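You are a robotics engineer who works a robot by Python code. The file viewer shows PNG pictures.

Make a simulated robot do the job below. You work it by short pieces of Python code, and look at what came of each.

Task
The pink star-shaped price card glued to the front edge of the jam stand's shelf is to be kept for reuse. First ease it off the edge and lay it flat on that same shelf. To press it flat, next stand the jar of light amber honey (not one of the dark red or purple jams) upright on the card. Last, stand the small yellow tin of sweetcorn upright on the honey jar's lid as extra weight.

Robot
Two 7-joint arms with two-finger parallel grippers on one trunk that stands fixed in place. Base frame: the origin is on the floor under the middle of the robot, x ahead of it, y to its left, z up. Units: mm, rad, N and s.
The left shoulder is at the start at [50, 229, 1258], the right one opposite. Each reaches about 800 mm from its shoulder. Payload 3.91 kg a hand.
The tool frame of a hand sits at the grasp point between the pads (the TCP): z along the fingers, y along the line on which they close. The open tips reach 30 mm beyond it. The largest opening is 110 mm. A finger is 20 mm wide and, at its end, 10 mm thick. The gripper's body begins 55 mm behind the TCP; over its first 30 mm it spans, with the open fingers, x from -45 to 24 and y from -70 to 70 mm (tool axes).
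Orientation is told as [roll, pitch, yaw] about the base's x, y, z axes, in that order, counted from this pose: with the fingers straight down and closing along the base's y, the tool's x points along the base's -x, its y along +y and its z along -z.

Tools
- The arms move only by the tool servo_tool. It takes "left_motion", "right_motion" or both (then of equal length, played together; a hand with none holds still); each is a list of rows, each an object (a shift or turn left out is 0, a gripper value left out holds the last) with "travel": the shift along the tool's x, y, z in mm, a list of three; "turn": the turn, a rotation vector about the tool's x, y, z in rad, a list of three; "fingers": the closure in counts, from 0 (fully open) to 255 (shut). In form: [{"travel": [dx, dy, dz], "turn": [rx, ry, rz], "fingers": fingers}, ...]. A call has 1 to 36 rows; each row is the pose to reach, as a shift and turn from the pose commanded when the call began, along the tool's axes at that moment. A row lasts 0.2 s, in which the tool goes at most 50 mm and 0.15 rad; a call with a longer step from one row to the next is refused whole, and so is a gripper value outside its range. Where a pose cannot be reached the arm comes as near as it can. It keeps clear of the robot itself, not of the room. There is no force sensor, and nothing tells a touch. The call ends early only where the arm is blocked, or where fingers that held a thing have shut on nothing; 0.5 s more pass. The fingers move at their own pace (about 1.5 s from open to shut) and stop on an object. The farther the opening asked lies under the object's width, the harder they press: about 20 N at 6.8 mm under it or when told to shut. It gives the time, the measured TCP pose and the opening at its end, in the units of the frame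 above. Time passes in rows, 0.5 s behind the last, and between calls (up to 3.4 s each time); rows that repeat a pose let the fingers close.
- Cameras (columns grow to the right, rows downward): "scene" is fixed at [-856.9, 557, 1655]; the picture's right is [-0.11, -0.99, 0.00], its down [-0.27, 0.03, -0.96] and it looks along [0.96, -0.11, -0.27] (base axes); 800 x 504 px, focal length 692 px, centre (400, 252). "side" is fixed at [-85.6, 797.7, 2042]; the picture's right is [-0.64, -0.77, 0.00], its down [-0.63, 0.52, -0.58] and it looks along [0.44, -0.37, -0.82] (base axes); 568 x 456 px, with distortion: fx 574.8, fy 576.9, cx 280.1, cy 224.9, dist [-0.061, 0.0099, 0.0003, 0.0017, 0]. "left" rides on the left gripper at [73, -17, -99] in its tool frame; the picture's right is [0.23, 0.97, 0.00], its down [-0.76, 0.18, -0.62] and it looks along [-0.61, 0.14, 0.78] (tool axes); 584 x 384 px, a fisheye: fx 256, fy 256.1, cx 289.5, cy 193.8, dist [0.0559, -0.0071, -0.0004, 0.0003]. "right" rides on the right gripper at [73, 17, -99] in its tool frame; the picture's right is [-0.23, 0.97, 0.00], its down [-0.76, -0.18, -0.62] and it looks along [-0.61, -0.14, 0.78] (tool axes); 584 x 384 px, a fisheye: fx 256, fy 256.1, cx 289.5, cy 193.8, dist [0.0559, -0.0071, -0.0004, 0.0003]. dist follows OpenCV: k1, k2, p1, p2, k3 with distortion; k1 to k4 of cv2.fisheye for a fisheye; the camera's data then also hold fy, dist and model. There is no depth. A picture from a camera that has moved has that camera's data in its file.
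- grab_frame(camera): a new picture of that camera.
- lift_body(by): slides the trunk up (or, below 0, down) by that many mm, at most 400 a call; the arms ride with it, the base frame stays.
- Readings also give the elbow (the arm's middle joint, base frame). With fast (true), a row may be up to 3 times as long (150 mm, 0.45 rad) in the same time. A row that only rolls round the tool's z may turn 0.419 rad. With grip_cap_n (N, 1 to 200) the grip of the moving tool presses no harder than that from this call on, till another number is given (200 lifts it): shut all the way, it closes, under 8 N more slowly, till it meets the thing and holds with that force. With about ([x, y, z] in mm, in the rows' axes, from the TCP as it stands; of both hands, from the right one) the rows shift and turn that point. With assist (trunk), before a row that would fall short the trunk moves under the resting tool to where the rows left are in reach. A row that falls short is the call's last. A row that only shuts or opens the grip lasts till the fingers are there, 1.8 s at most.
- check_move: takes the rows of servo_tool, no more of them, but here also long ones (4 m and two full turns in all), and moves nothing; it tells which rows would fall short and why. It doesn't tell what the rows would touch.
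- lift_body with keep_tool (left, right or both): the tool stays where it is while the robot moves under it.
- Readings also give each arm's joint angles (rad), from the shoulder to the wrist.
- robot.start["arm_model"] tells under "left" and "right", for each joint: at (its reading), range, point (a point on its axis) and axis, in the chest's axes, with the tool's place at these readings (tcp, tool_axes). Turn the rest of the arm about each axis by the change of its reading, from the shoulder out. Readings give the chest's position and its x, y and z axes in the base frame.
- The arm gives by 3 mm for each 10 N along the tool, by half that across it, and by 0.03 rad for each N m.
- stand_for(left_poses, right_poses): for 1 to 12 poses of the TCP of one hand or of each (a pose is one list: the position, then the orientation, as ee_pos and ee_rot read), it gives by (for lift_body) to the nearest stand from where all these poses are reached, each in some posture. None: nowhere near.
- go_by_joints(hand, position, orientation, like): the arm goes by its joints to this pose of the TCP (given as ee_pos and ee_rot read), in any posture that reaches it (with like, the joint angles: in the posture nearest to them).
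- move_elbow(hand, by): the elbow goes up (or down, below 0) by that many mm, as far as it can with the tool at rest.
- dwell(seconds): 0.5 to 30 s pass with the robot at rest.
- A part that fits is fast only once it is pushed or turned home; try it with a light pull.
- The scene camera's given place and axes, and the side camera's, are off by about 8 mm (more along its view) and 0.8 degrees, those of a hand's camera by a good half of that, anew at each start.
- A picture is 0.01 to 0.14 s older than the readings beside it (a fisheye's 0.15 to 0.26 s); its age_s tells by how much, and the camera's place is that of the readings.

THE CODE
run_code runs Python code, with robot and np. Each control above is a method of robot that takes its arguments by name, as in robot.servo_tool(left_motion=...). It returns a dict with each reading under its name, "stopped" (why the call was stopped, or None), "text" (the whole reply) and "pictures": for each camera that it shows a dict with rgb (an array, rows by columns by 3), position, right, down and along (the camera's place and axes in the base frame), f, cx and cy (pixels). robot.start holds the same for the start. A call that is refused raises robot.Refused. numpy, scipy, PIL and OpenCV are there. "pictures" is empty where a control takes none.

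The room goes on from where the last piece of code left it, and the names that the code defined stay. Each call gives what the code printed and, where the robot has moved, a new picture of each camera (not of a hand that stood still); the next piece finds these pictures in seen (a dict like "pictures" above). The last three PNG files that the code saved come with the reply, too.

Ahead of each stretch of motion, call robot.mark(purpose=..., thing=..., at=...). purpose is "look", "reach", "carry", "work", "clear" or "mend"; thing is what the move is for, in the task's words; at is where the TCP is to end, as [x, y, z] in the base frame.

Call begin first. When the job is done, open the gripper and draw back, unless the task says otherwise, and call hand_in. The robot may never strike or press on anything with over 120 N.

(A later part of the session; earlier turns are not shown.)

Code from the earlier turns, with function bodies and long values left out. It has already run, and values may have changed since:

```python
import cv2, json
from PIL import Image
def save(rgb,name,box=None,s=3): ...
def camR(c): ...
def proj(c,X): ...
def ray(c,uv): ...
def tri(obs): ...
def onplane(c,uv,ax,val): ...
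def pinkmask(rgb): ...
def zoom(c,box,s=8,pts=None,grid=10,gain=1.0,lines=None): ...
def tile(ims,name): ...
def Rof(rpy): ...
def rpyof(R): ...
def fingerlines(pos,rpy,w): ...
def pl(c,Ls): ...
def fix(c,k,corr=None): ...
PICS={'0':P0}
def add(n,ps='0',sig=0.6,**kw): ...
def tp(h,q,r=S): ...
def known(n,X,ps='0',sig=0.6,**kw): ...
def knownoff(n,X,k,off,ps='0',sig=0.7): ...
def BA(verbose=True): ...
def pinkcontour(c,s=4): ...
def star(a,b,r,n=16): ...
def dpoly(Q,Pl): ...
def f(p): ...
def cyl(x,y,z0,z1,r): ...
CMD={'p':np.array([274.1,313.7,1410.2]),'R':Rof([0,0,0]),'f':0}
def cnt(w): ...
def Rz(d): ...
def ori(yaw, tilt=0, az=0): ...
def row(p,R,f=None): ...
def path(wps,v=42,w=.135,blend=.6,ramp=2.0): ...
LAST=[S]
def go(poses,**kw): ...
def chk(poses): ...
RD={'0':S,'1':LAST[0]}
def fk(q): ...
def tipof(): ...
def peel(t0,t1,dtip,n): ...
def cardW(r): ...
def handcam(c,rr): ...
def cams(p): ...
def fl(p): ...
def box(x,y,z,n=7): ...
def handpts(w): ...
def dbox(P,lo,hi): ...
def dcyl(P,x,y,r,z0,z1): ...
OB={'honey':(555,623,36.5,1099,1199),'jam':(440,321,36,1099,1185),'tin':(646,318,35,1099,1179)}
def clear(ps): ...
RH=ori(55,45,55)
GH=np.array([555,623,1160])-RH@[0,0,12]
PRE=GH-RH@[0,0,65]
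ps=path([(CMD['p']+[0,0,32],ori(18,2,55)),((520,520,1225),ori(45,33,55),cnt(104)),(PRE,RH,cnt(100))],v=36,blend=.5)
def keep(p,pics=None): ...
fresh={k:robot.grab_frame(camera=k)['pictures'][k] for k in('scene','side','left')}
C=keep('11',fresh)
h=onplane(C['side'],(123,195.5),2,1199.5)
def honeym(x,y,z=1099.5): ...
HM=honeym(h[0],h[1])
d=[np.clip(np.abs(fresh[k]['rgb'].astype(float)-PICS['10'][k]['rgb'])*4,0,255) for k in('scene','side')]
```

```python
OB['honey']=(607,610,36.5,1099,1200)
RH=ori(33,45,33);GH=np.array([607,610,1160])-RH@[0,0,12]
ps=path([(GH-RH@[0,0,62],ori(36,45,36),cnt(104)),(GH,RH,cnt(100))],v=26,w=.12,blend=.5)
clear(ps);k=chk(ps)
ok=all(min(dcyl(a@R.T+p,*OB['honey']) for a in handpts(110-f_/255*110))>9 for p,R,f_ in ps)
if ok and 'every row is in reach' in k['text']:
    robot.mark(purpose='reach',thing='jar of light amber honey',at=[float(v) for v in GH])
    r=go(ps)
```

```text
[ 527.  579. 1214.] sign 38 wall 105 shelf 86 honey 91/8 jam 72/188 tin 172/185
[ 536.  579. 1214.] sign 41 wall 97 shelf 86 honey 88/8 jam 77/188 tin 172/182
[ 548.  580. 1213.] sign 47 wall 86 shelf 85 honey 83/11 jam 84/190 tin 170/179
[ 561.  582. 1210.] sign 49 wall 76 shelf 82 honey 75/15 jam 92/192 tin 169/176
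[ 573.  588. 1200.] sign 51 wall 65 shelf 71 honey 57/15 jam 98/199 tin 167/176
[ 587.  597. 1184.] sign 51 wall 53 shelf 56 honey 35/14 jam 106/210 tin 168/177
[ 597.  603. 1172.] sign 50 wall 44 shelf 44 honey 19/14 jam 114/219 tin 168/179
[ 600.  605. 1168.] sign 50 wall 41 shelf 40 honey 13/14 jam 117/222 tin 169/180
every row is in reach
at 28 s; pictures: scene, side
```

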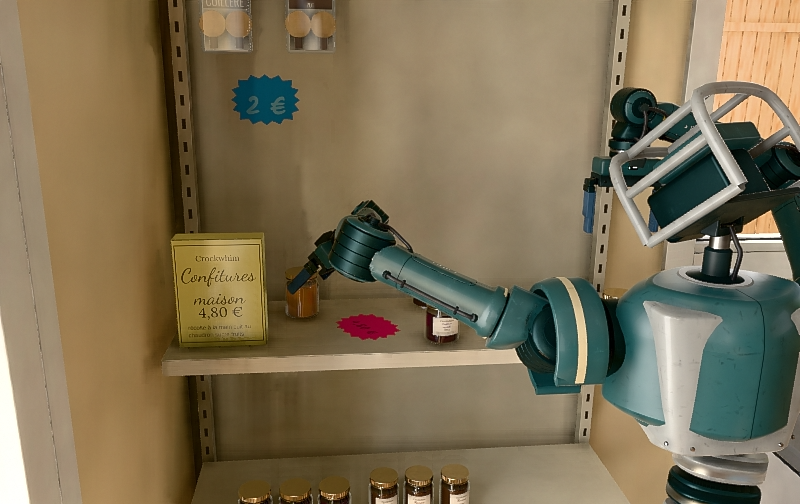

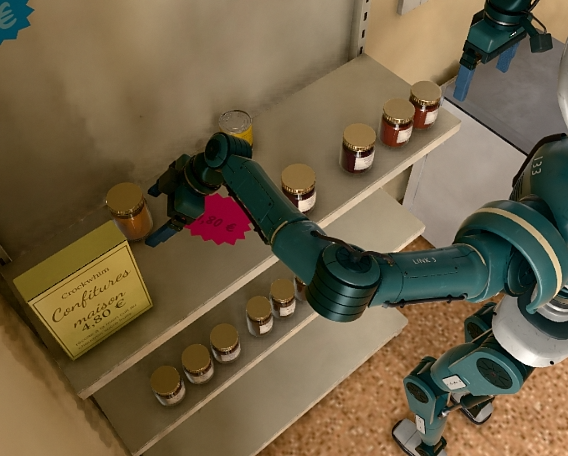

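```python
ps=path([((540,574,1216),ori(46,45,46),cnt(106)),(GH-RH@[0,0,58],ori(35,45,35),cnt(106)),(GH,RH,cnt(100))],v=26,w=.12,blend=.5)
clear(ps);k=chk(ps)
ok=all(min(dcyl(a@R.T+p,*OB['honey']) for a in handpts(110-f_/255*110))>8.5 for p,R,f_ in ps)
if ok and 'every row is in reach' in k['text']:
    robot.mark(purpose='reach',thing='jar of light amber honey',at=[float(v) for v in GH])
    r=go(ps)
```

```text
[ 526.  578. 1215.] sign 39 wall 105 shelf 86 honey 92/9 jam 72/187 tin 171/184
[ 535.  576. 1215.] sign 42 wall 97 shelf 87 honey 92/12 jam 75/185 tin 170/179
[ 547.  577. 1214.] sign 47 wall 87 shelf 86 honey 86/16 jam 82/186 tin 168/175
[ 560.  581. 1210.] sign 49 wall 76 shelf 82 honey 75/17 jam 91/191 tin 168/174
[ 573.  588. 1199.] sign 51 wall 65 shelf 71 honey 57/16 jam 99/199 tin 168/175
[ 587.  597. 1184.] sign 51 wall 53 shelf 56 honey 35/14 jam 106/210 tin 168/176
[ 597.  603. 1172.] sign 50 wall 44 shelf 44 honey 19/14 jam 114/219 tin 168/179
[ 600.  605. 1168.] sign 50 wall 41 shelf 40 honey 13/14 jam 117/222 tin 169/180
every row is in reach
time_s: 30.2
left_ee_pos: [599.1, 606.2, 1168.8]
left_ee_rot: [-0.008, -0.787, 0.584]
left_width: 100.2
left_joint angles: [-0.906, 2.112, 0.604, 1.147, -1.635, 0.728, -2.374]
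left_elbow: [195.5, 491.1, 1351.1]
right_ee_pos: [287.0, 31.7, 1388.2]
right_ee_rot: [0.001, 0.0, -0.002]
right_width: 110.1
right_joint angles: [2.293, 0.126, -1.304, 1.492, -0.838, 1.904, -1.545]
right_elbow: [277.7, -248.2, 1468.5]
left joints allow a turn about the tool's z of: [0.524, -5.411]
trunk travel left (down, up): [-478.0, 25.0]
chest position: [-0.4, 0.9, 1259.6]
chest axes: [[1.0, 0.0, 0.0], [0.0, 1.0, -0.0001], [0.0, 0.0001, 1.0]]
rows 8 err [-0.784  0.821  0.315] [-0.004 -0.004  0.002]
at 30 s; pictures: scene, left, side
```

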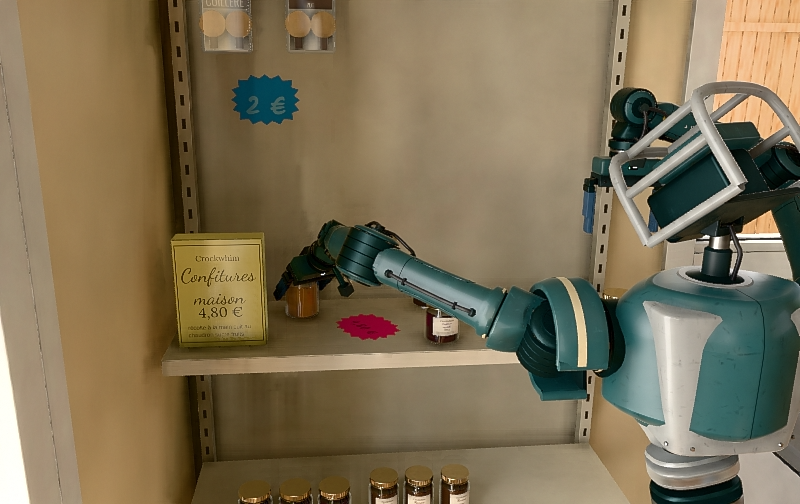

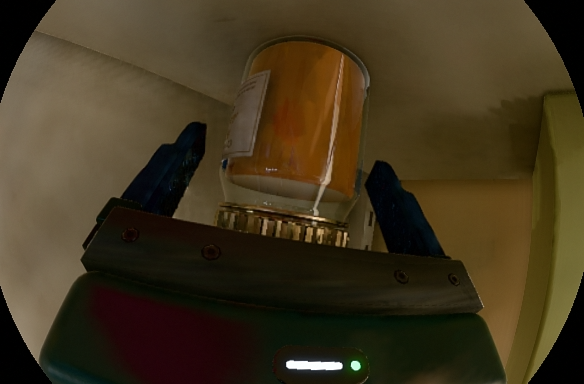

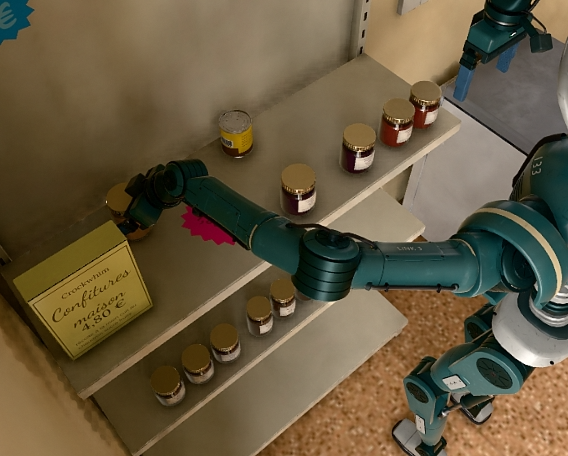

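```python
C=keep('12');HM=honeym(607,610)+cyl(607,610,1160,1160,36.5)
tile([zoom(C['left'],(170,20,420,260),5,gain=3,lines=pl(C['left'],HM+fl('12')))],'a.png')
```

```text
at 30 s; pictures: a.png
```

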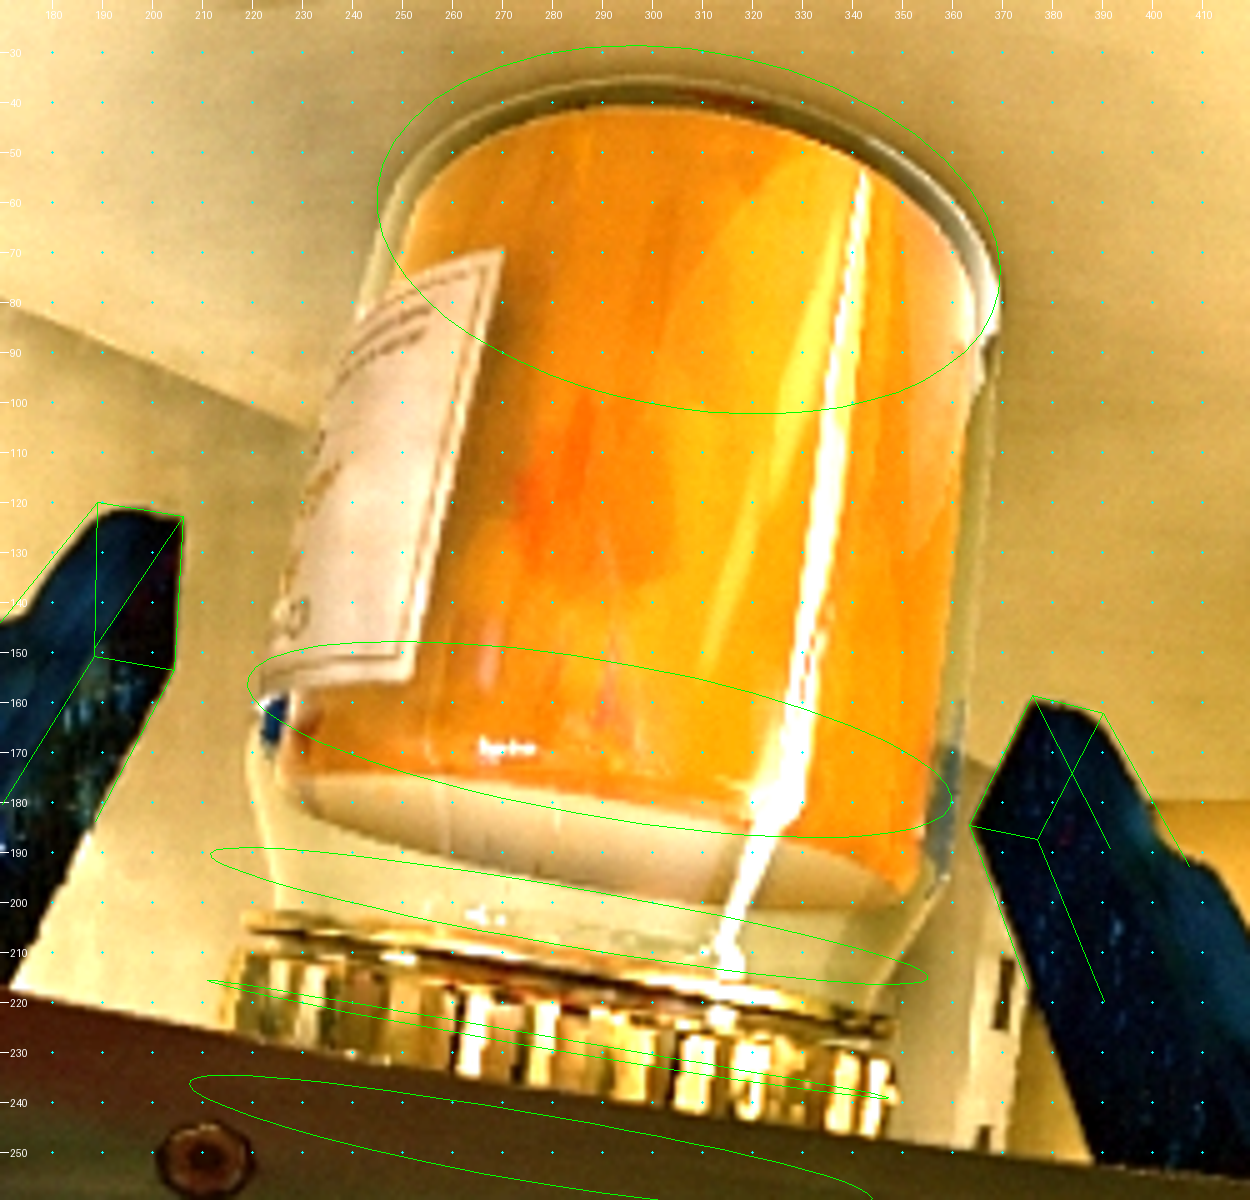

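```python
r=go([(CMD['p'],CMD['R'],255)])
```

```text
time_s: 31.5
left_ee_pos: [599.4, 604.9, 1169.9]
left_ee_rot: [-0.008, -0.787, 0.584]
left_width: 72.7
left_joint angles: [-0.904, 2.112, 0.602, 1.148, -1.635, 0.728, -2.372]
left_elbow: [191.4, 487.4, 1351.9]
right_ee_pos: [287.0, 31.6, 1388.2]
right_ee_rot: [0.001, 0.0, -0.002]
right_width: 110.1
right_joint angles: [2.292, 0.126, -1.304, 1.492, -0.838, 1.904, -1.545]
right_elbow: [277.7, -248.2, 1468.5]
left joints allow a turn about the tool's z of: [0.524, -5.411]
trunk travel left (down, up): [-478.0, 25.0]
chest position: [-0.4, 0.8, 1259.6]
chest axes: [[1.0, 0.0, 0.0], [0.0, 1.0, 0.0], [0.0, 0.0, 1.0]]
rows 1 err [-0.484 -0.479  1.415] [-0.004 -0.004  0.002]
at 32 s; pictures: scene, left, side
```

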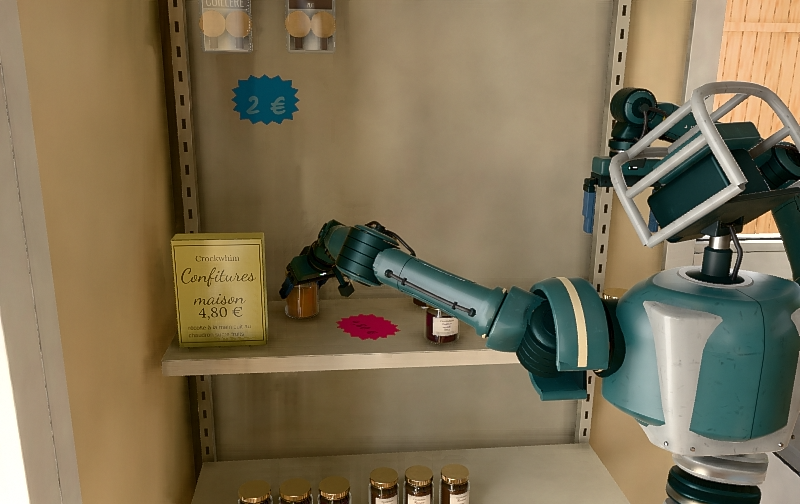

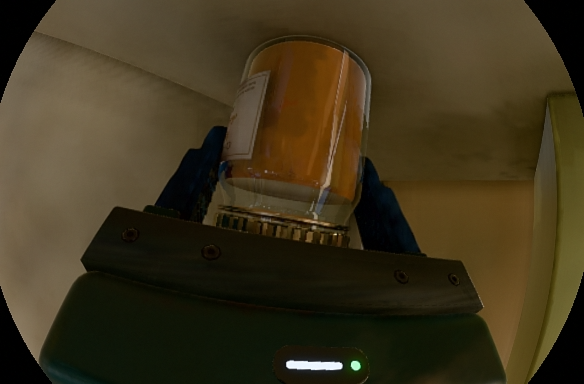

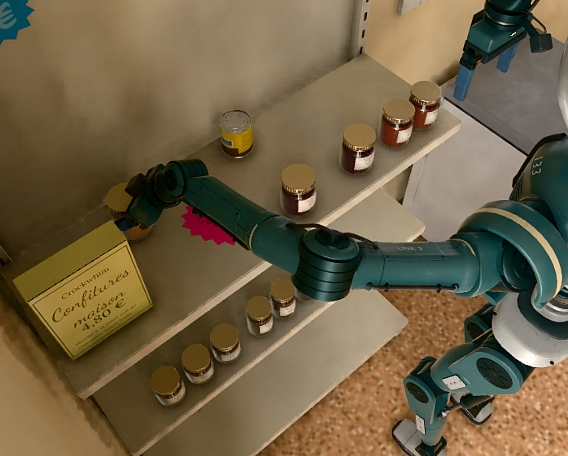

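```python
C=keep('13')
RP=ori(14,45,14);PH=np.array([517.3,467.2,1160])-RP@[0,0,12]
ps=path([(GH+[-3,-4,32],None),(PH+[3,5,36],RP),(PH+[0,0,9],RP)],v=28,blend=.6)
clear(ps+[(PH,RP,cnt(98))]);k=chk(ps+[(PH,RP,cnt(98))])
OB['honey']=(517.3,467.2,36.5,1099,1201)
for az in(0,10,20):
  for tl in(35,45):
    R=ori(az,tl,az);G=np.array([644,319,1150])-R@[0,0,12];print(az,tl,end=' ');clear([(G,R,cnt(92))])
    chk([ps[3],ps[-1],(PH,RP),(PH-RP@[0,0,95],RP),(G-R@[0,0,100],R),(G,R),(G+[-20,5,125],R),(np.array([517.3,467.2,1252])-R@[0,0,12],R)])
```

```text
[ 599.  604. 1175.] sign 51 wall 66 shelf 46 honey 18/0 jam 116/242 tin 169/227
[ 595.  599. 1191.] sign 53 wall 70 shelf 63 honey 34/0 jam 114/238 tin 169/226
[ 585.  583. 1200.] sign 59 wall 83 shelf 72 honey 53/0 jam 103/221 tin 162/218
[ 570.  560. 1202.] sign 70 wall 97 shelf 73 honey 69/0 jam 90/197 tin 152/203
[ 556.  538. 1202.] sign 83 wall 111 shelf 74 honey 85/23 jam 78/172 tin 147/188
[ 541.  515. 1203.] sign 99 wall 126 shelf 75 honey 99/50 jam 67/148 tin 145/175
[ 527.  493. 1203.] sign 117 wall 140 shelf 75 honey 112/78 jam 57/126 tin 145/160
[ 515.  474. 1197.] sign 134 wall 152 shelf 69 honey 121/100 jam 50/105 tin 144/149
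[ 510.  467. 1183.] sign 141 wall 157 shelf 55 honey 120/109 jam 42/93 tin 136/145
[ 509.  465. 1177.] sign 143 wall 158 shelf 49 honey 119/111 jam 37/89 tin 133/145
[ 509.  465. 1168.] sign 143 wall 146 shelf 40 honey 115/81 jam 32/48 tin 129/101
every row is in reach
0 35 [ 637.  319. 1160.] sign 297 wall 34 shelf 30 honey 59/82 jam 6/128 tin 24/10
every row is in reach
0 45 [ 636.  319. 1158.] sign 294 wall 33 shelf 30 honey 52/77 jam 0/120 tin 23/10
every row is in reach
10 35 [ 637.  318. 1160.] sign 308 wall 25 shelf 30 honey 66/83 jam 12/119 tin 24/10
every row is in reach
10 45 [ 636.  318. 1158.] sign 307 wall 24 shelf 30 honey 62/79 jam 0/110 tin 23/10
every row is in reach
20 35 [ 638.  317. 1160.] sign 318 wall 16 shelf 30 honey 76/87 jam 33/110 tin 24/9
every row is in reach
20 45 [ 636.  316. 1158.] sign 318 wall 15 shelf 30 honey 76/86 jam 28/101 tin 23/9
every row is in reach
at 32 s; pictures: scene, side
```

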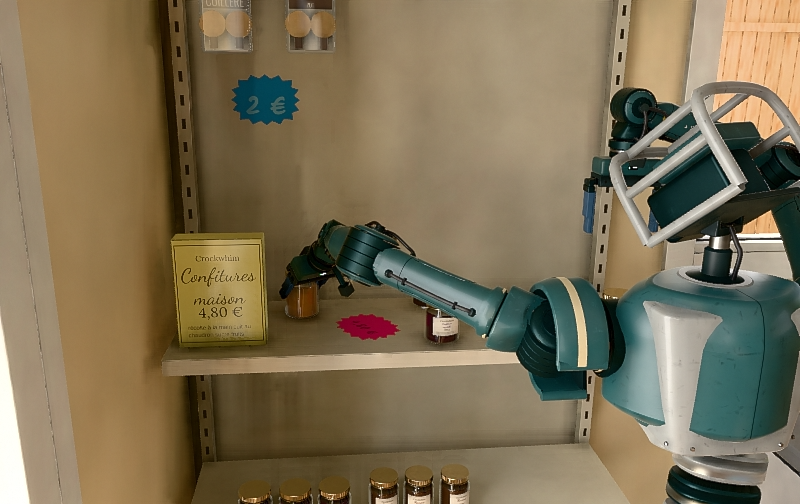

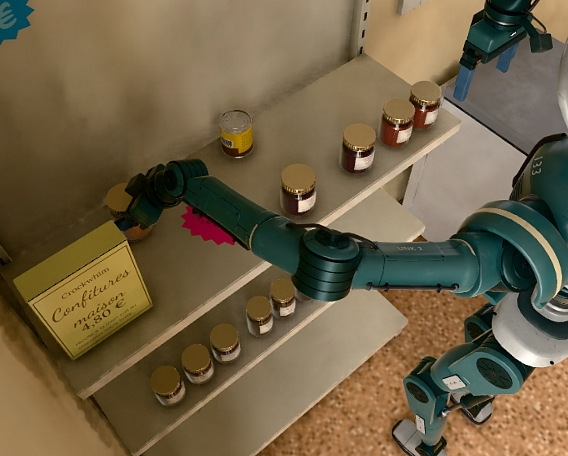

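```python
robot.mark(purpose='carry',thing='jar of light amber honey',at=[float(v) for v in PH])
r=go(ps)
```

```text
time_s: 34.5
left_ee_pos: [510.2, 465.3, 1176.5]
left_ee_rot: [0.003, -0.78, 0.244]
left_width: 72.9
left_joint angles: [-0.497, 1.744, 0.565, 1.888, -1.95, 0.984, -2.328]
left_elbow: [95.8, 532.2, 1306.4]
right_ee_pos: [288.1, 30.7, 1388.2]
right_ee_rot: [0.001, 0.0, -0.002]
right_width: 110.1
right_joint angles: [2.293, 0.126, -1.304, 1.491, -0.838, 1.906, -1.545]
right_elbow: [278.4, -248.4, 1467.8]
left joints allow a turn about the tool's z of: [0.698, -5.236]
trunk travel left (down, up): [-478.0, 25.0]
chest position: [0.5, 0.6, 1259.2]
chest axes: [[1.0, 0.0, -0.0006], [0.0, 1.0, -0.0005], [0.0006, 0.0005, 1.0]]
rows 10 err [ 1.133  0.153 -0.985] [0.001 0.006 0.002]
at 35 s; pictures: scene, left, side
```

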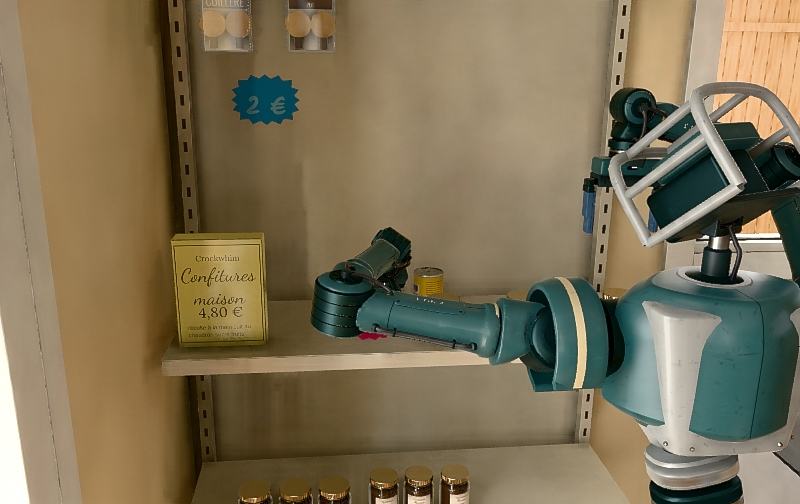

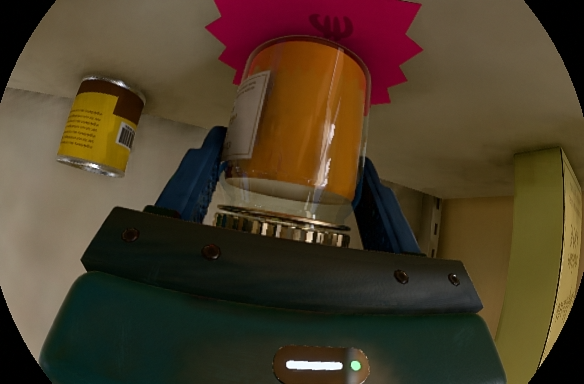

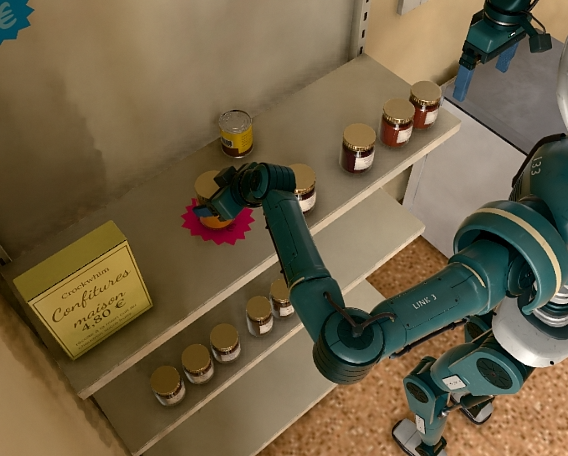

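```python
C=keep('14')
ps=[(PH+[0,0,dz],RP,255) for dz in(6,3,1.2,0.2)]
r=go(ps)
robot.mark(purpose='clear',thing='jar of light amber honey',at=[float(v) for v in PH-RP@[0,0,75]])
r=go([(CMD['p'],RP,cnt(100))])
```

```text
time_s: 35.5
left_ee_pos: [509.4, 464.7, 1171.4]
left_ee_rot: [0.003, -0.785, 0.244]
left_width: 72.9
left_joint angles: [-0.508, 1.738, 0.555, 1.894, -1.969, 0.969, -2.313]
left_elbow: [97.5, 535.1, 1307.0]
right_ee_pos: [287.8, 30.7, 1388.3]
right_ee_rot: [0.001, 0.0, -0.002]
right_width: 110.1
right_joint angles: [2.293, 0.126, -1.304, 1.491, -0.838, 1.906, -1.545]
right_elbow: [275.9, -247.1, 1467.0]
left joints allow a turn about the tool's z of: [0.698, -5.236]
trunk travel left (down, up): [-478.0, 25.0]
chest position: [0.3, 0.5, 1259.3]
chest axes: [[1.0, 0.0, -0.0004], [0.0, 1.0, -0.0004], [0.0004, 0.0004, 1.0]]
rows 4 err [ 0.333 -0.447  2.715] [0.002 0.001 0.002]
time_s: 36.9
left_ee_pos: [509.2, 465.6, 1168.1]
left_ee_rot: [0.003, -0.785, 0.244]
left_width: 99.9
left_joint angles: [-0.513, 1.738, 0.552, 1.892, -1.974, 0.962, -2.309]
left_elbow: [97.5, 535.1, 1307.0]
right_ee_pos: [287.2, 30.2, 1389.0]
right_ee_rot: [0.001, 0.0, -0.002]
right_width: 110.1
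right_joint angles: [2.293, 0.126, -1.304, 1.491, -0.838, 1.906, -1.545]
right_elbow: [278.9, -249.8, 1470.0]
left joints allow a turn about the tool's z of: [0.698, -5.236]
trunk travel left (down, up): [-478.0, 25.0]
chest position: [-0.3, 0.0, 1258.1]
chest axes: [[1.0, 0.0, 0.0], [0.0, 1.0, 0.0], [0.0, 0.0, 1.0]]
rows 1 err [ 0.133  0.453 -0.585] [0.002 0.001 0.002]
at 37 s; pictures: scene, left, side
```

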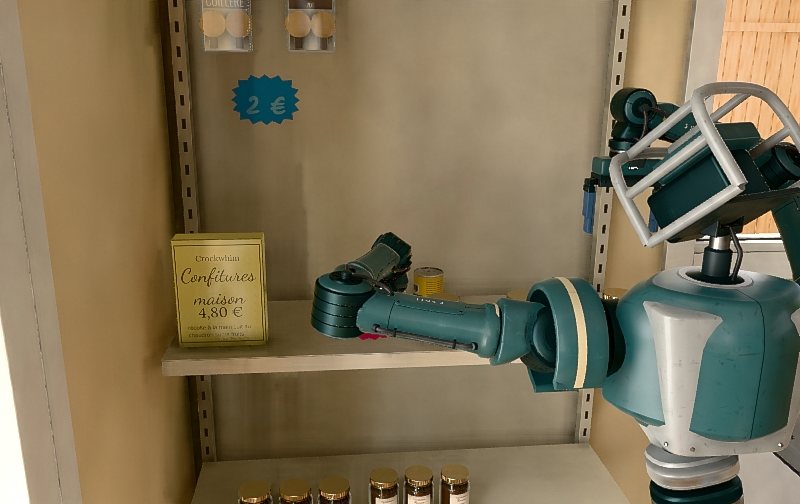

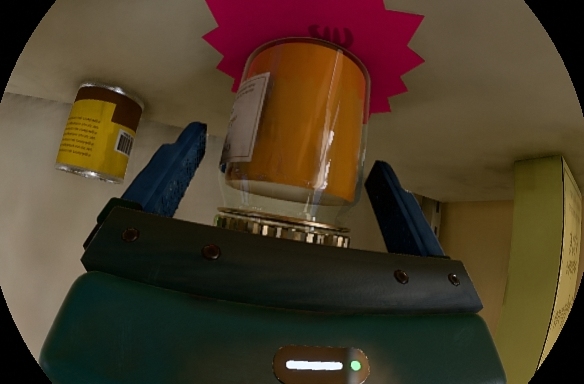

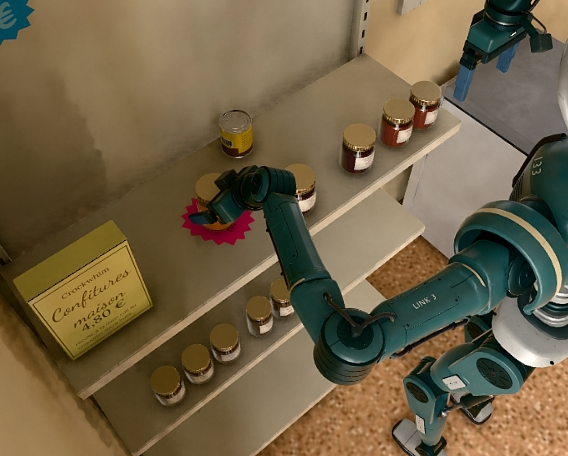

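```python
C=keep('15')
TM=cyl(645,318.5,1100,1179,34)
tile([zoom(cams('15')['left'],(45,70,155,195),6,gain=2,lines=pl(cams('15')['left'],TM)),zoom(cams('10')['left'],(0,145,130,305),5,gain=2,lines=pl(cams('10')['left'],TM)),zoom(cams('6')['left'],(0,245,100,384),5,gain=2,lines=pl(cams('6')['left'],TM))],'a.png')
tile([zoom(C['scene'],(402,258,457,310),12,lines=pl(C['scene'],TM),gain=1.5),zoom(C['side'],(170,100,270,255),6,lines=pl(C['side'],TM+honeym(517.3,467.2,1101.5)),gain=1.5)],'b.png')
print('wall',[onplane(C['left'],uv,2,1100).round(0) for uv in[(8,93),(70,103)]],[onplane(cams('12')['left'],uv,2,1100).round(0) for uv in[(170,81.5),(230,105)]])
for az in(-10,0,10,20):
  for tl in(20,25,30):
    R=ori(az,tl,az);G=np.array([645,318.5,1154])-R@[0,0,12];print(az,tl,end=' ');clear([(G,R,cnt(92))])
    chk([(PH-RP@[0,0,95],RP),(G-R@[0,0,100],R),(G,R),(G+[-20,5,125],R),(np.array([517.3,467.2,1256])-R@[0,0,12],R)])
```

```text
wall [array([ 690.,  157., 1100.]), array([ 686.,  257., 1100.])] [array([ 695.,  554., 1100.]), array([ 691.,  606., 1100.])]
-10 20 [ 641.  319. 1165.] sign 297 wall 21 shelf 34 honey 81/99 jam 35/137 tin 32/11
left hand would fall short: row 5 (row 5: joint 1, 7 at its end (1 is at the shoulder); short by 102.0 mm and 0.0 rad; another posture of the arm reaches the last pose; with assist the robot looks for a place from which the rows are in reach)
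-10 25 [ 640.  319. 1165.] sign 290 wall 26 shelf 33 honey 74/95 jam 26/132 tin 30/11
left hand would fall short: row 5 (row 5: joint 1, 7 at its end (1 is at the shoulder); short by 68.0 mm and 0.017 rad; another posture of the arm reaches the last pose; with assist the robot looks for a place from which the rows are in reach)
-10 30 [ 639.  320. 1164.] sign 285 wall 25 shelf 33 honey 67/90 jam 17/127 tin 28/11
left hand would fall short: row 5 (row 5: joint 1, 7 at its end (1 is at the shoulder); short by 57.0 mm and 0.0 rad; another posture of the arm reaches the last pose; with assist the robot looks for a place from which the rows are in reach)
0 20 [ 641.  318. 1165.] sign 304 wall 33 shelf 34 honey 77/94 jam 38/145 tin 32/10
every row is in reach
0 25 [ 640.  318. 1165.] sign 302 wall 35 shelf 33 honey 72/90 jam 28/140 tin 30/10
every row is in reach
0 30 [ 639.  318. 1164.] sign 300 wall 34 shelf 33 honey 66/86 jam 20/134 tin 28/10
every row is in reach
10 20 [ 641.  318. 1165.] sign 310 wall 21 shelf 34 honey 76/92 jam 40/136 tin 32/10
every row is in reach
10 25 [ 640.  318. 1165.] sign 310 wall 26 shelf 33 honey 73/89 jam 32/131 tin 30/10
every row is in reach
10 30 [ 639.  317. 1164.] sign 309 wall 25 shelf 33 honey 70/86 jam 24/125 tin 28/10
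every row is in reach
20 20 [ 641.  317. 1165.] sign 319 wall 10 shelf 34 honey 80/92 jam 52/127 tin 32/10
every row is in reach
20 25 [ 640.  317. 1165.] sign 319 wall 16 shelf 33 honey 79/91 jam 46/122 tin 30/10
every row is in reach
20 30 [ 639.  316. 1164.] sign 319 wall 16 shelf 33 honey 78/89 jam 41/116 tin 28/10
every row is in reach
at 37 s; pictures: scene, side, a.png, b.png
```

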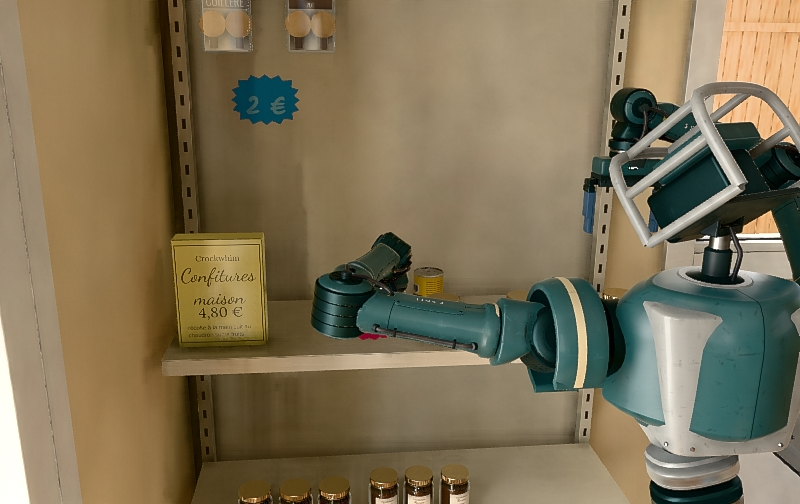

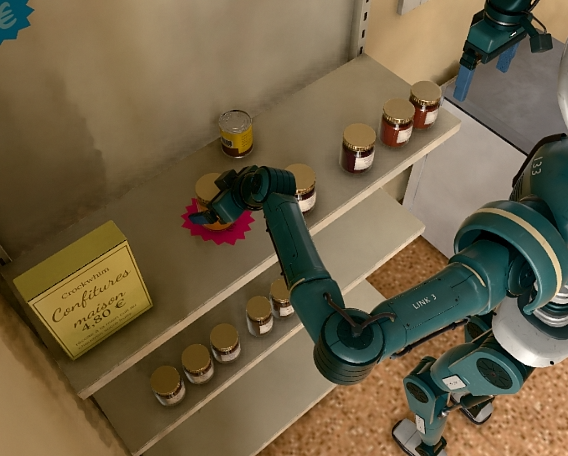

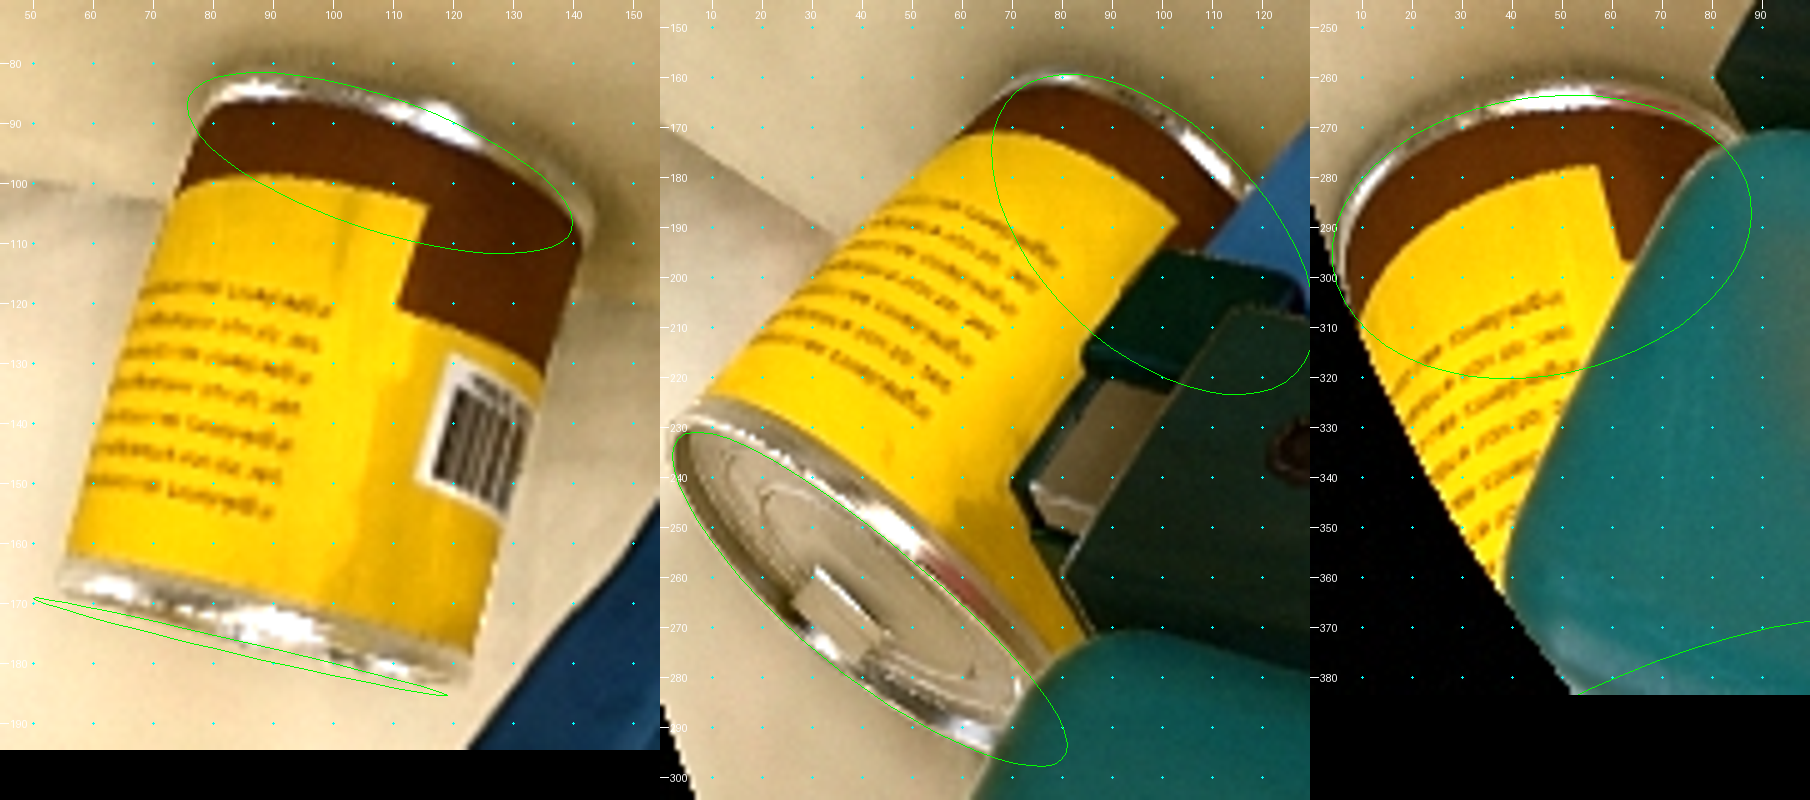

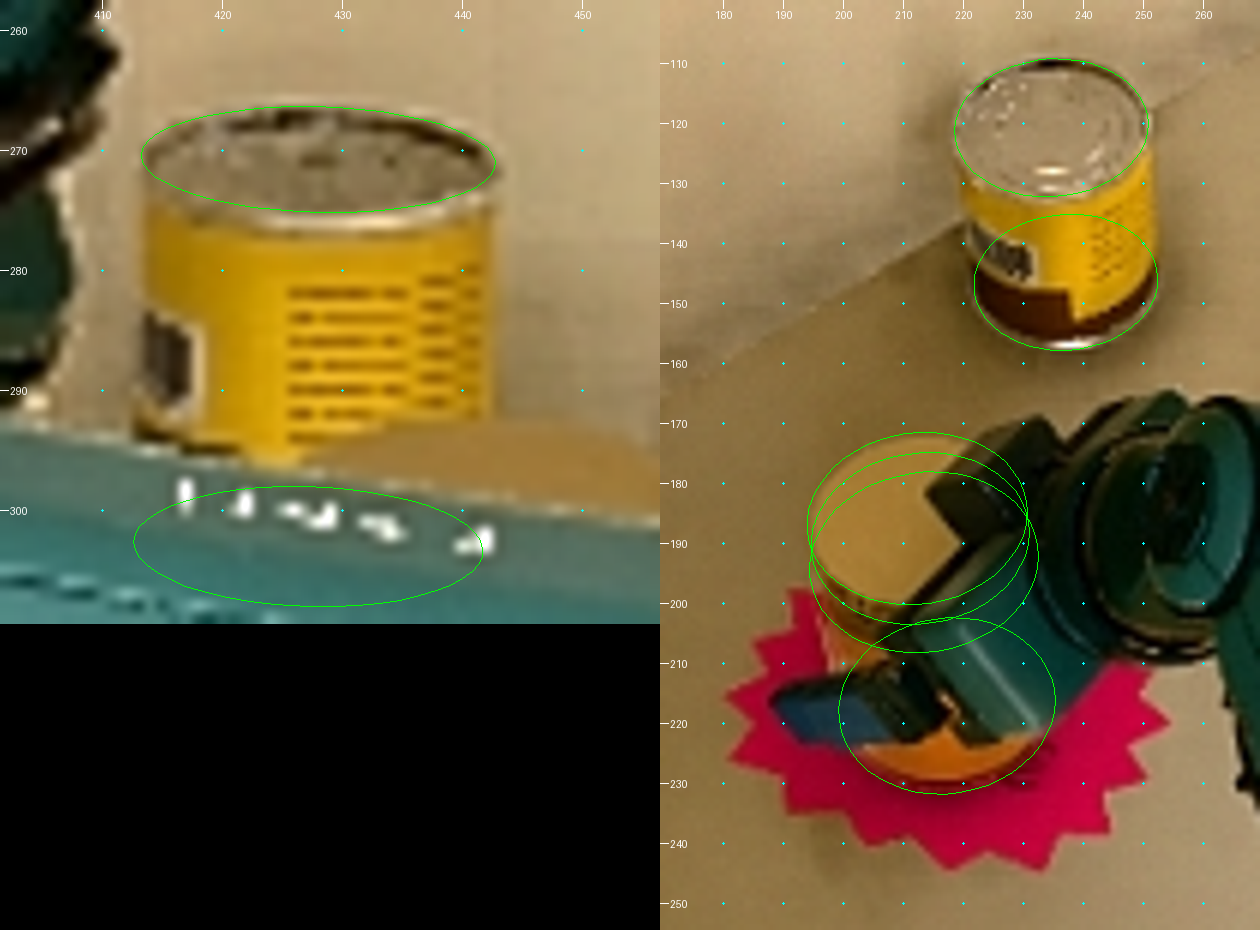

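```python
OB['honey']=(517.3,467.2,36.5,1099,1202);OB['tin']=(645,319,34.5,1099,1179)
RT=ori(4,27,4);GT=np.array([645,319,1152])-RT@[0,0,12]
ps=path([(PH+[-30,-8,84],ori(13,40,13)),((560,365,1262),ori(7,31,7),cnt(96)),(GT-RT@[0,0,88],RT,cnt(94)),(GT-RT@[0,0,62],RT,cnt(94))],v=36,blend=.5)
clear(ps);k=chk(ps+[(GT,RT,cnt(94))])
ok=all(min(dcyl(a@R.T+p,*v) for a in handpts(110-f_/255*110) for v in OB.values())>10 for p,R,f_ in ps);print(ok)
if ok and 'every row is in reach' in k['text']:
    robot.mark(purpose='reach',thing='small yellow tin of sweetcorn',at=[float(v) for v in GT])
    r=go(ps)
```

```text
[ 506.  464. 1177.] sign 143 wall 149 shelf 48 honey 19/13 jam 35/49 tin 133/100
[ 498.  462. 1200.] sign 145 wall 158 shelf 72 honey 43/13 jam 48/58 tin 151/106
[ 487.  458. 1231.] sign 148 wall 169 shelf 102 honey 74/15 jam 74/68 tin 176/118
[ 490.  446. 1251.] sign 159 wall 168 shelf 122 honey 91/20 jam 84/74 tin 184/117
[ 509.  423. 1256.] sign 183 wall 151 shelf 126 honey 90/24 jam 79/77 tin 171/96
[ 532.  397. 1259.] sign 211 wall 131 shelf 128 honey 90/26 jam 81/86 tin 159/77
[ 554.  372. 1260.] sign 239 wall 112 shelf 129 honey 92/31 jam 88/101 tin 150/65
[ 575.  347. 1254.] sign 265 wall 93 shelf 123 honey 90/53 jam 88/116 tin 136/52
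[ 594.  325. 1241.] sign 288 wall 75 shelf 110 honey 89/75 jam 79/126 tin 117/39
[ 607.  317. 1225.] sign 297 wall 63 shelf 93 honey 82/83 jam 64/128 tin 97/26
[ 611.  317. 1218.] sign 298 wall 59 shelf 87 honey 79/84 jam 58/128 tin 89/21
every row is in reach
True
time_s: 39.5
left_ee_pos: [611.8, 317.4, 1218.0]
left_ee_rot: [-0.001, -0.467, 0.07]
left_width: 93.8
left_joint angles: [-0.859, 2.443, 0.81, 1.356, -1.246, 1.056, -2.578]
left_elbow: [244.3, 418.3, 1411.1]
right_ee_pos: [287.1, 30.2, 1389.1]
right_ee_rot: [0.001, 0.0, -0.002]
right_width: 110.1
right_joint angles: [2.293, 0.126, -1.304, 1.489, -0.838, 1.906, -1.545]
right_elbow: [278.9, -249.8, 1470.0]
left joints allow a turn about the tool's z of: [0.349, -5.585]
trunk travel left (down, up): [-478.0, 25.0]
chest position: [0.2, 1.3, 1259.5]
chest axes: [[1.0, 0.0, 0.0], [0.0, 1.0, 0.0], [0.0, 0.0, 1.0]]
rows 11 err [0.313 0.743 0.066] [-0.001  0.004 -0.   ]
at 39 s; pictures: scene, left, side
```

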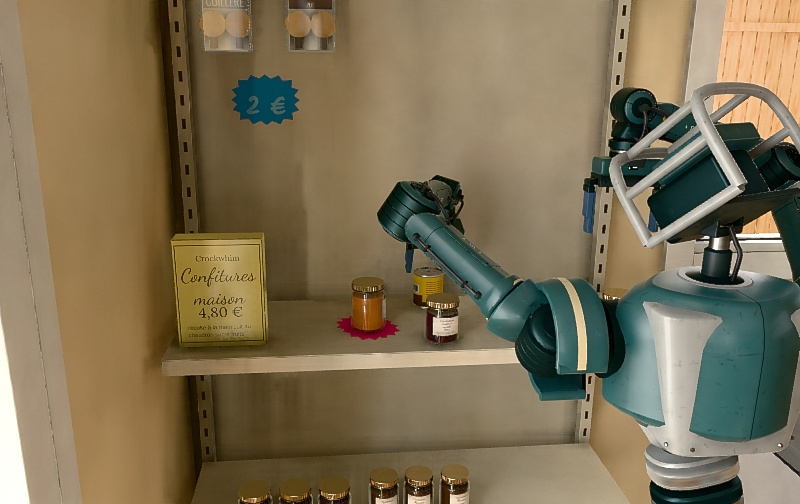

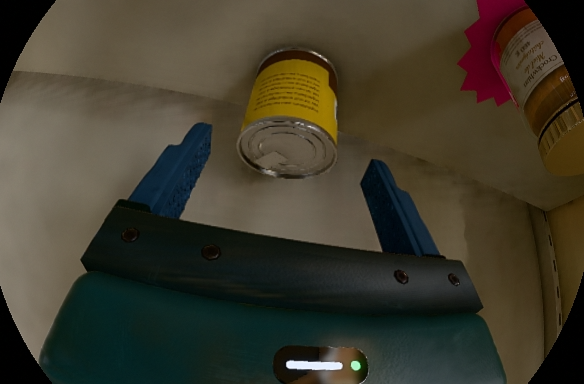

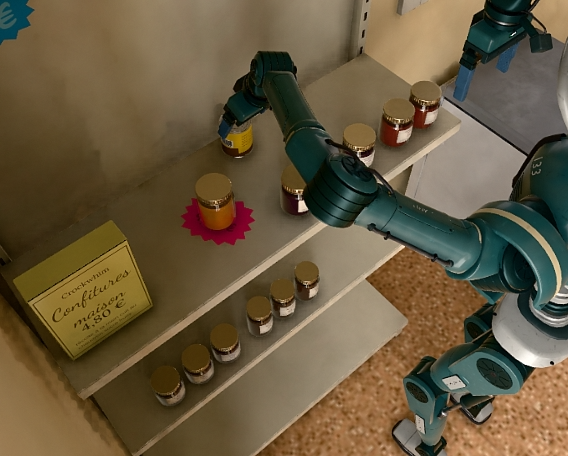

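```python
C=keep('16')
TM=cyl(645,319,1100,1178,34);HM=honeym(517.3,467.2,1101.5)
tile([zoom(C['left'],(215,35,365,195),6,gain=2.5,lines=pl(C['left'],TM)),zoom(C['left'],(450,0,584,190),5,gain=2.5,lines=pl(C['left'],HM))],'a.png')
tile([zoom(C['scene'],(330,268,405,345),11,lines=pl(C['scene'],HM),gain=1.5),zoom(C['side'],(175,162,260,250),10,lines=pl(C['side'],HM),gain=1.5)],'b.png')
```

```text
at 39 s; pictures: a.png, b.png
```

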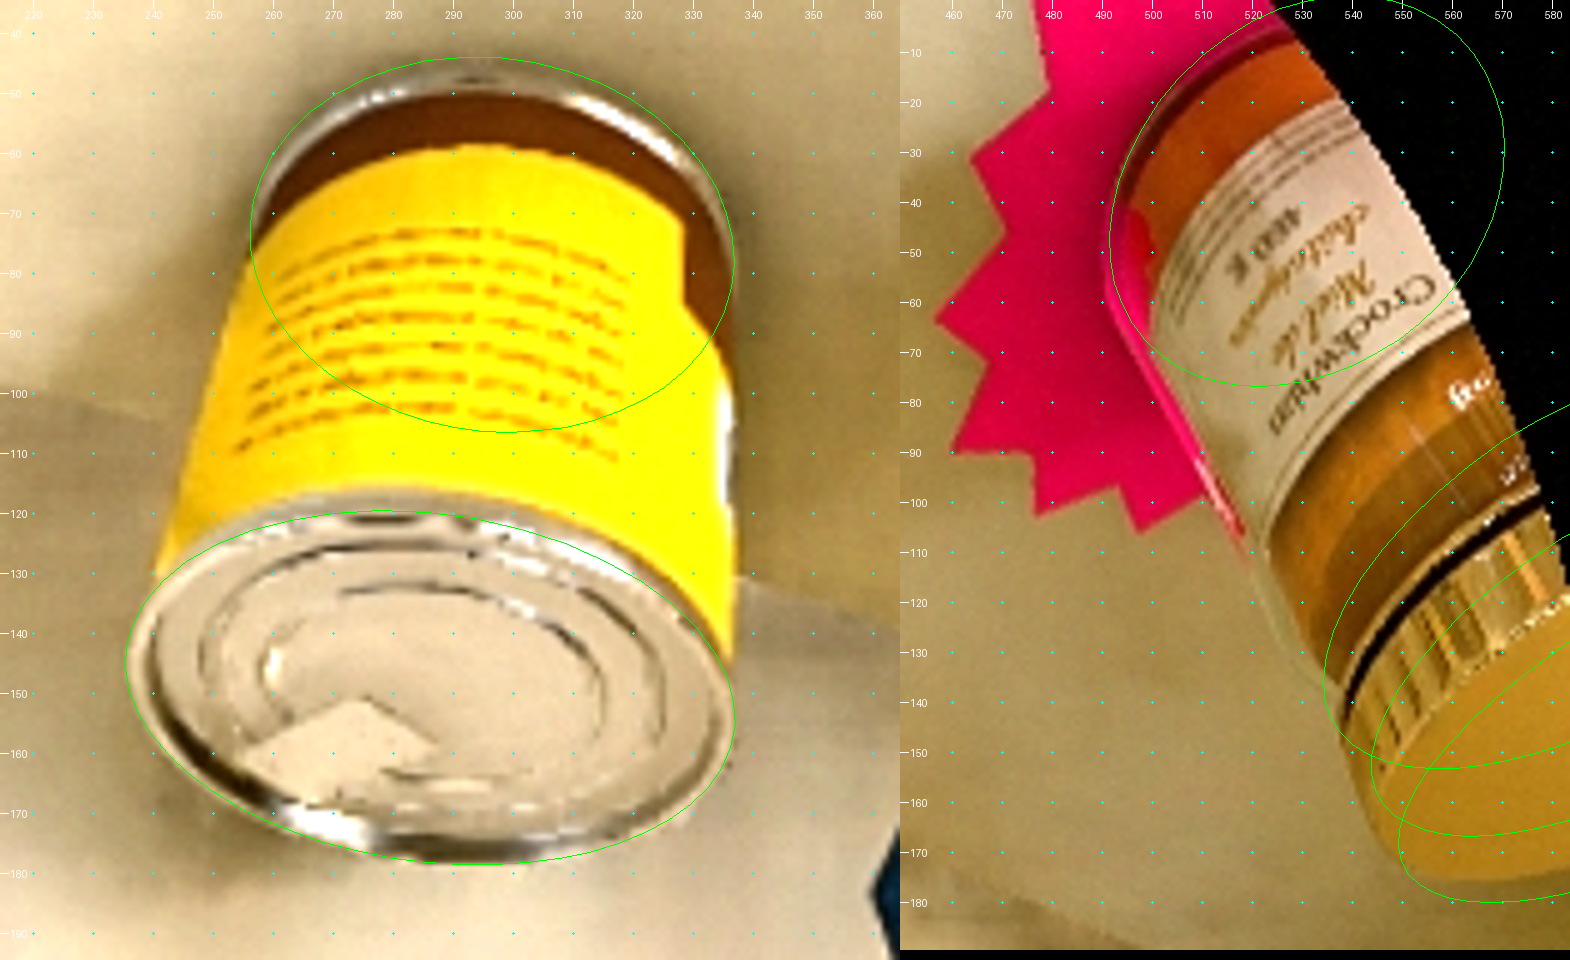

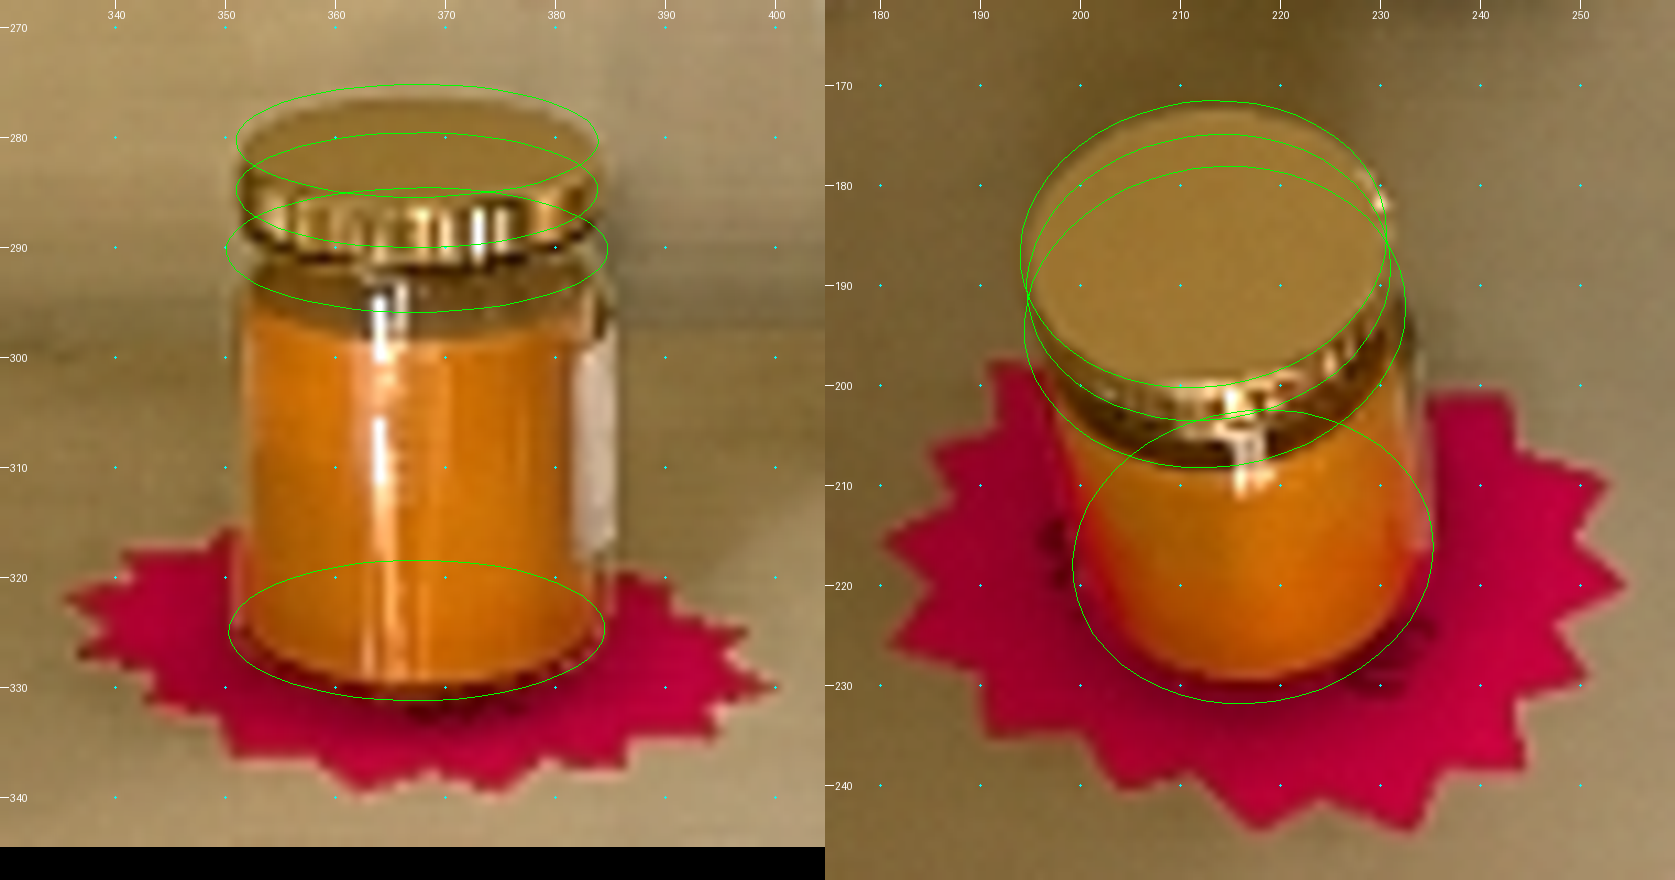

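```python
ps=path([(GT,RT,cnt(88))],v=22,ramp=1.5);ps.append((GT,RT,255))
r=go(ps)
```

```text
time_s: 41.7
left_ee_pos: [638.0, 319.8, 1163.0]
left_ee_rot: [-0.001, -0.475, 0.068]
left_width: 67.2
left_joint angles: [-1.011, 2.477, 0.819, 1.271, -1.281, 0.951, -2.59]
left_elbow: [271.1, 408.0, 1381.9]
right_ee_pos: [287.2, 30.2, 1389.1]
right_ee_rot: [0.001, 0.0, -0.002]
right_width: 110.1
right_joint angles: [2.293, 0.126, -1.304, 1.491, -0.838, 1.906, -1.545]
right_elbow: [278.9, -249.8, 1470.0]
left joints allow a turn about the tool's z of: [0.349, -5.585]
trunk travel left (down, up): [-478.0, 25.0]
chest position: [0.2, 1.3, 1260.0]
chest axes: [[1.0, 0.0, 0.0], [0.0, 1.0, 0.0], [0.0, 0.0, 1.0]]
rows 6 err [-1.565  1.18   0.308] [-0.001 -0.004 -0.002]
at 42 s; pictures: scene, left, side
```

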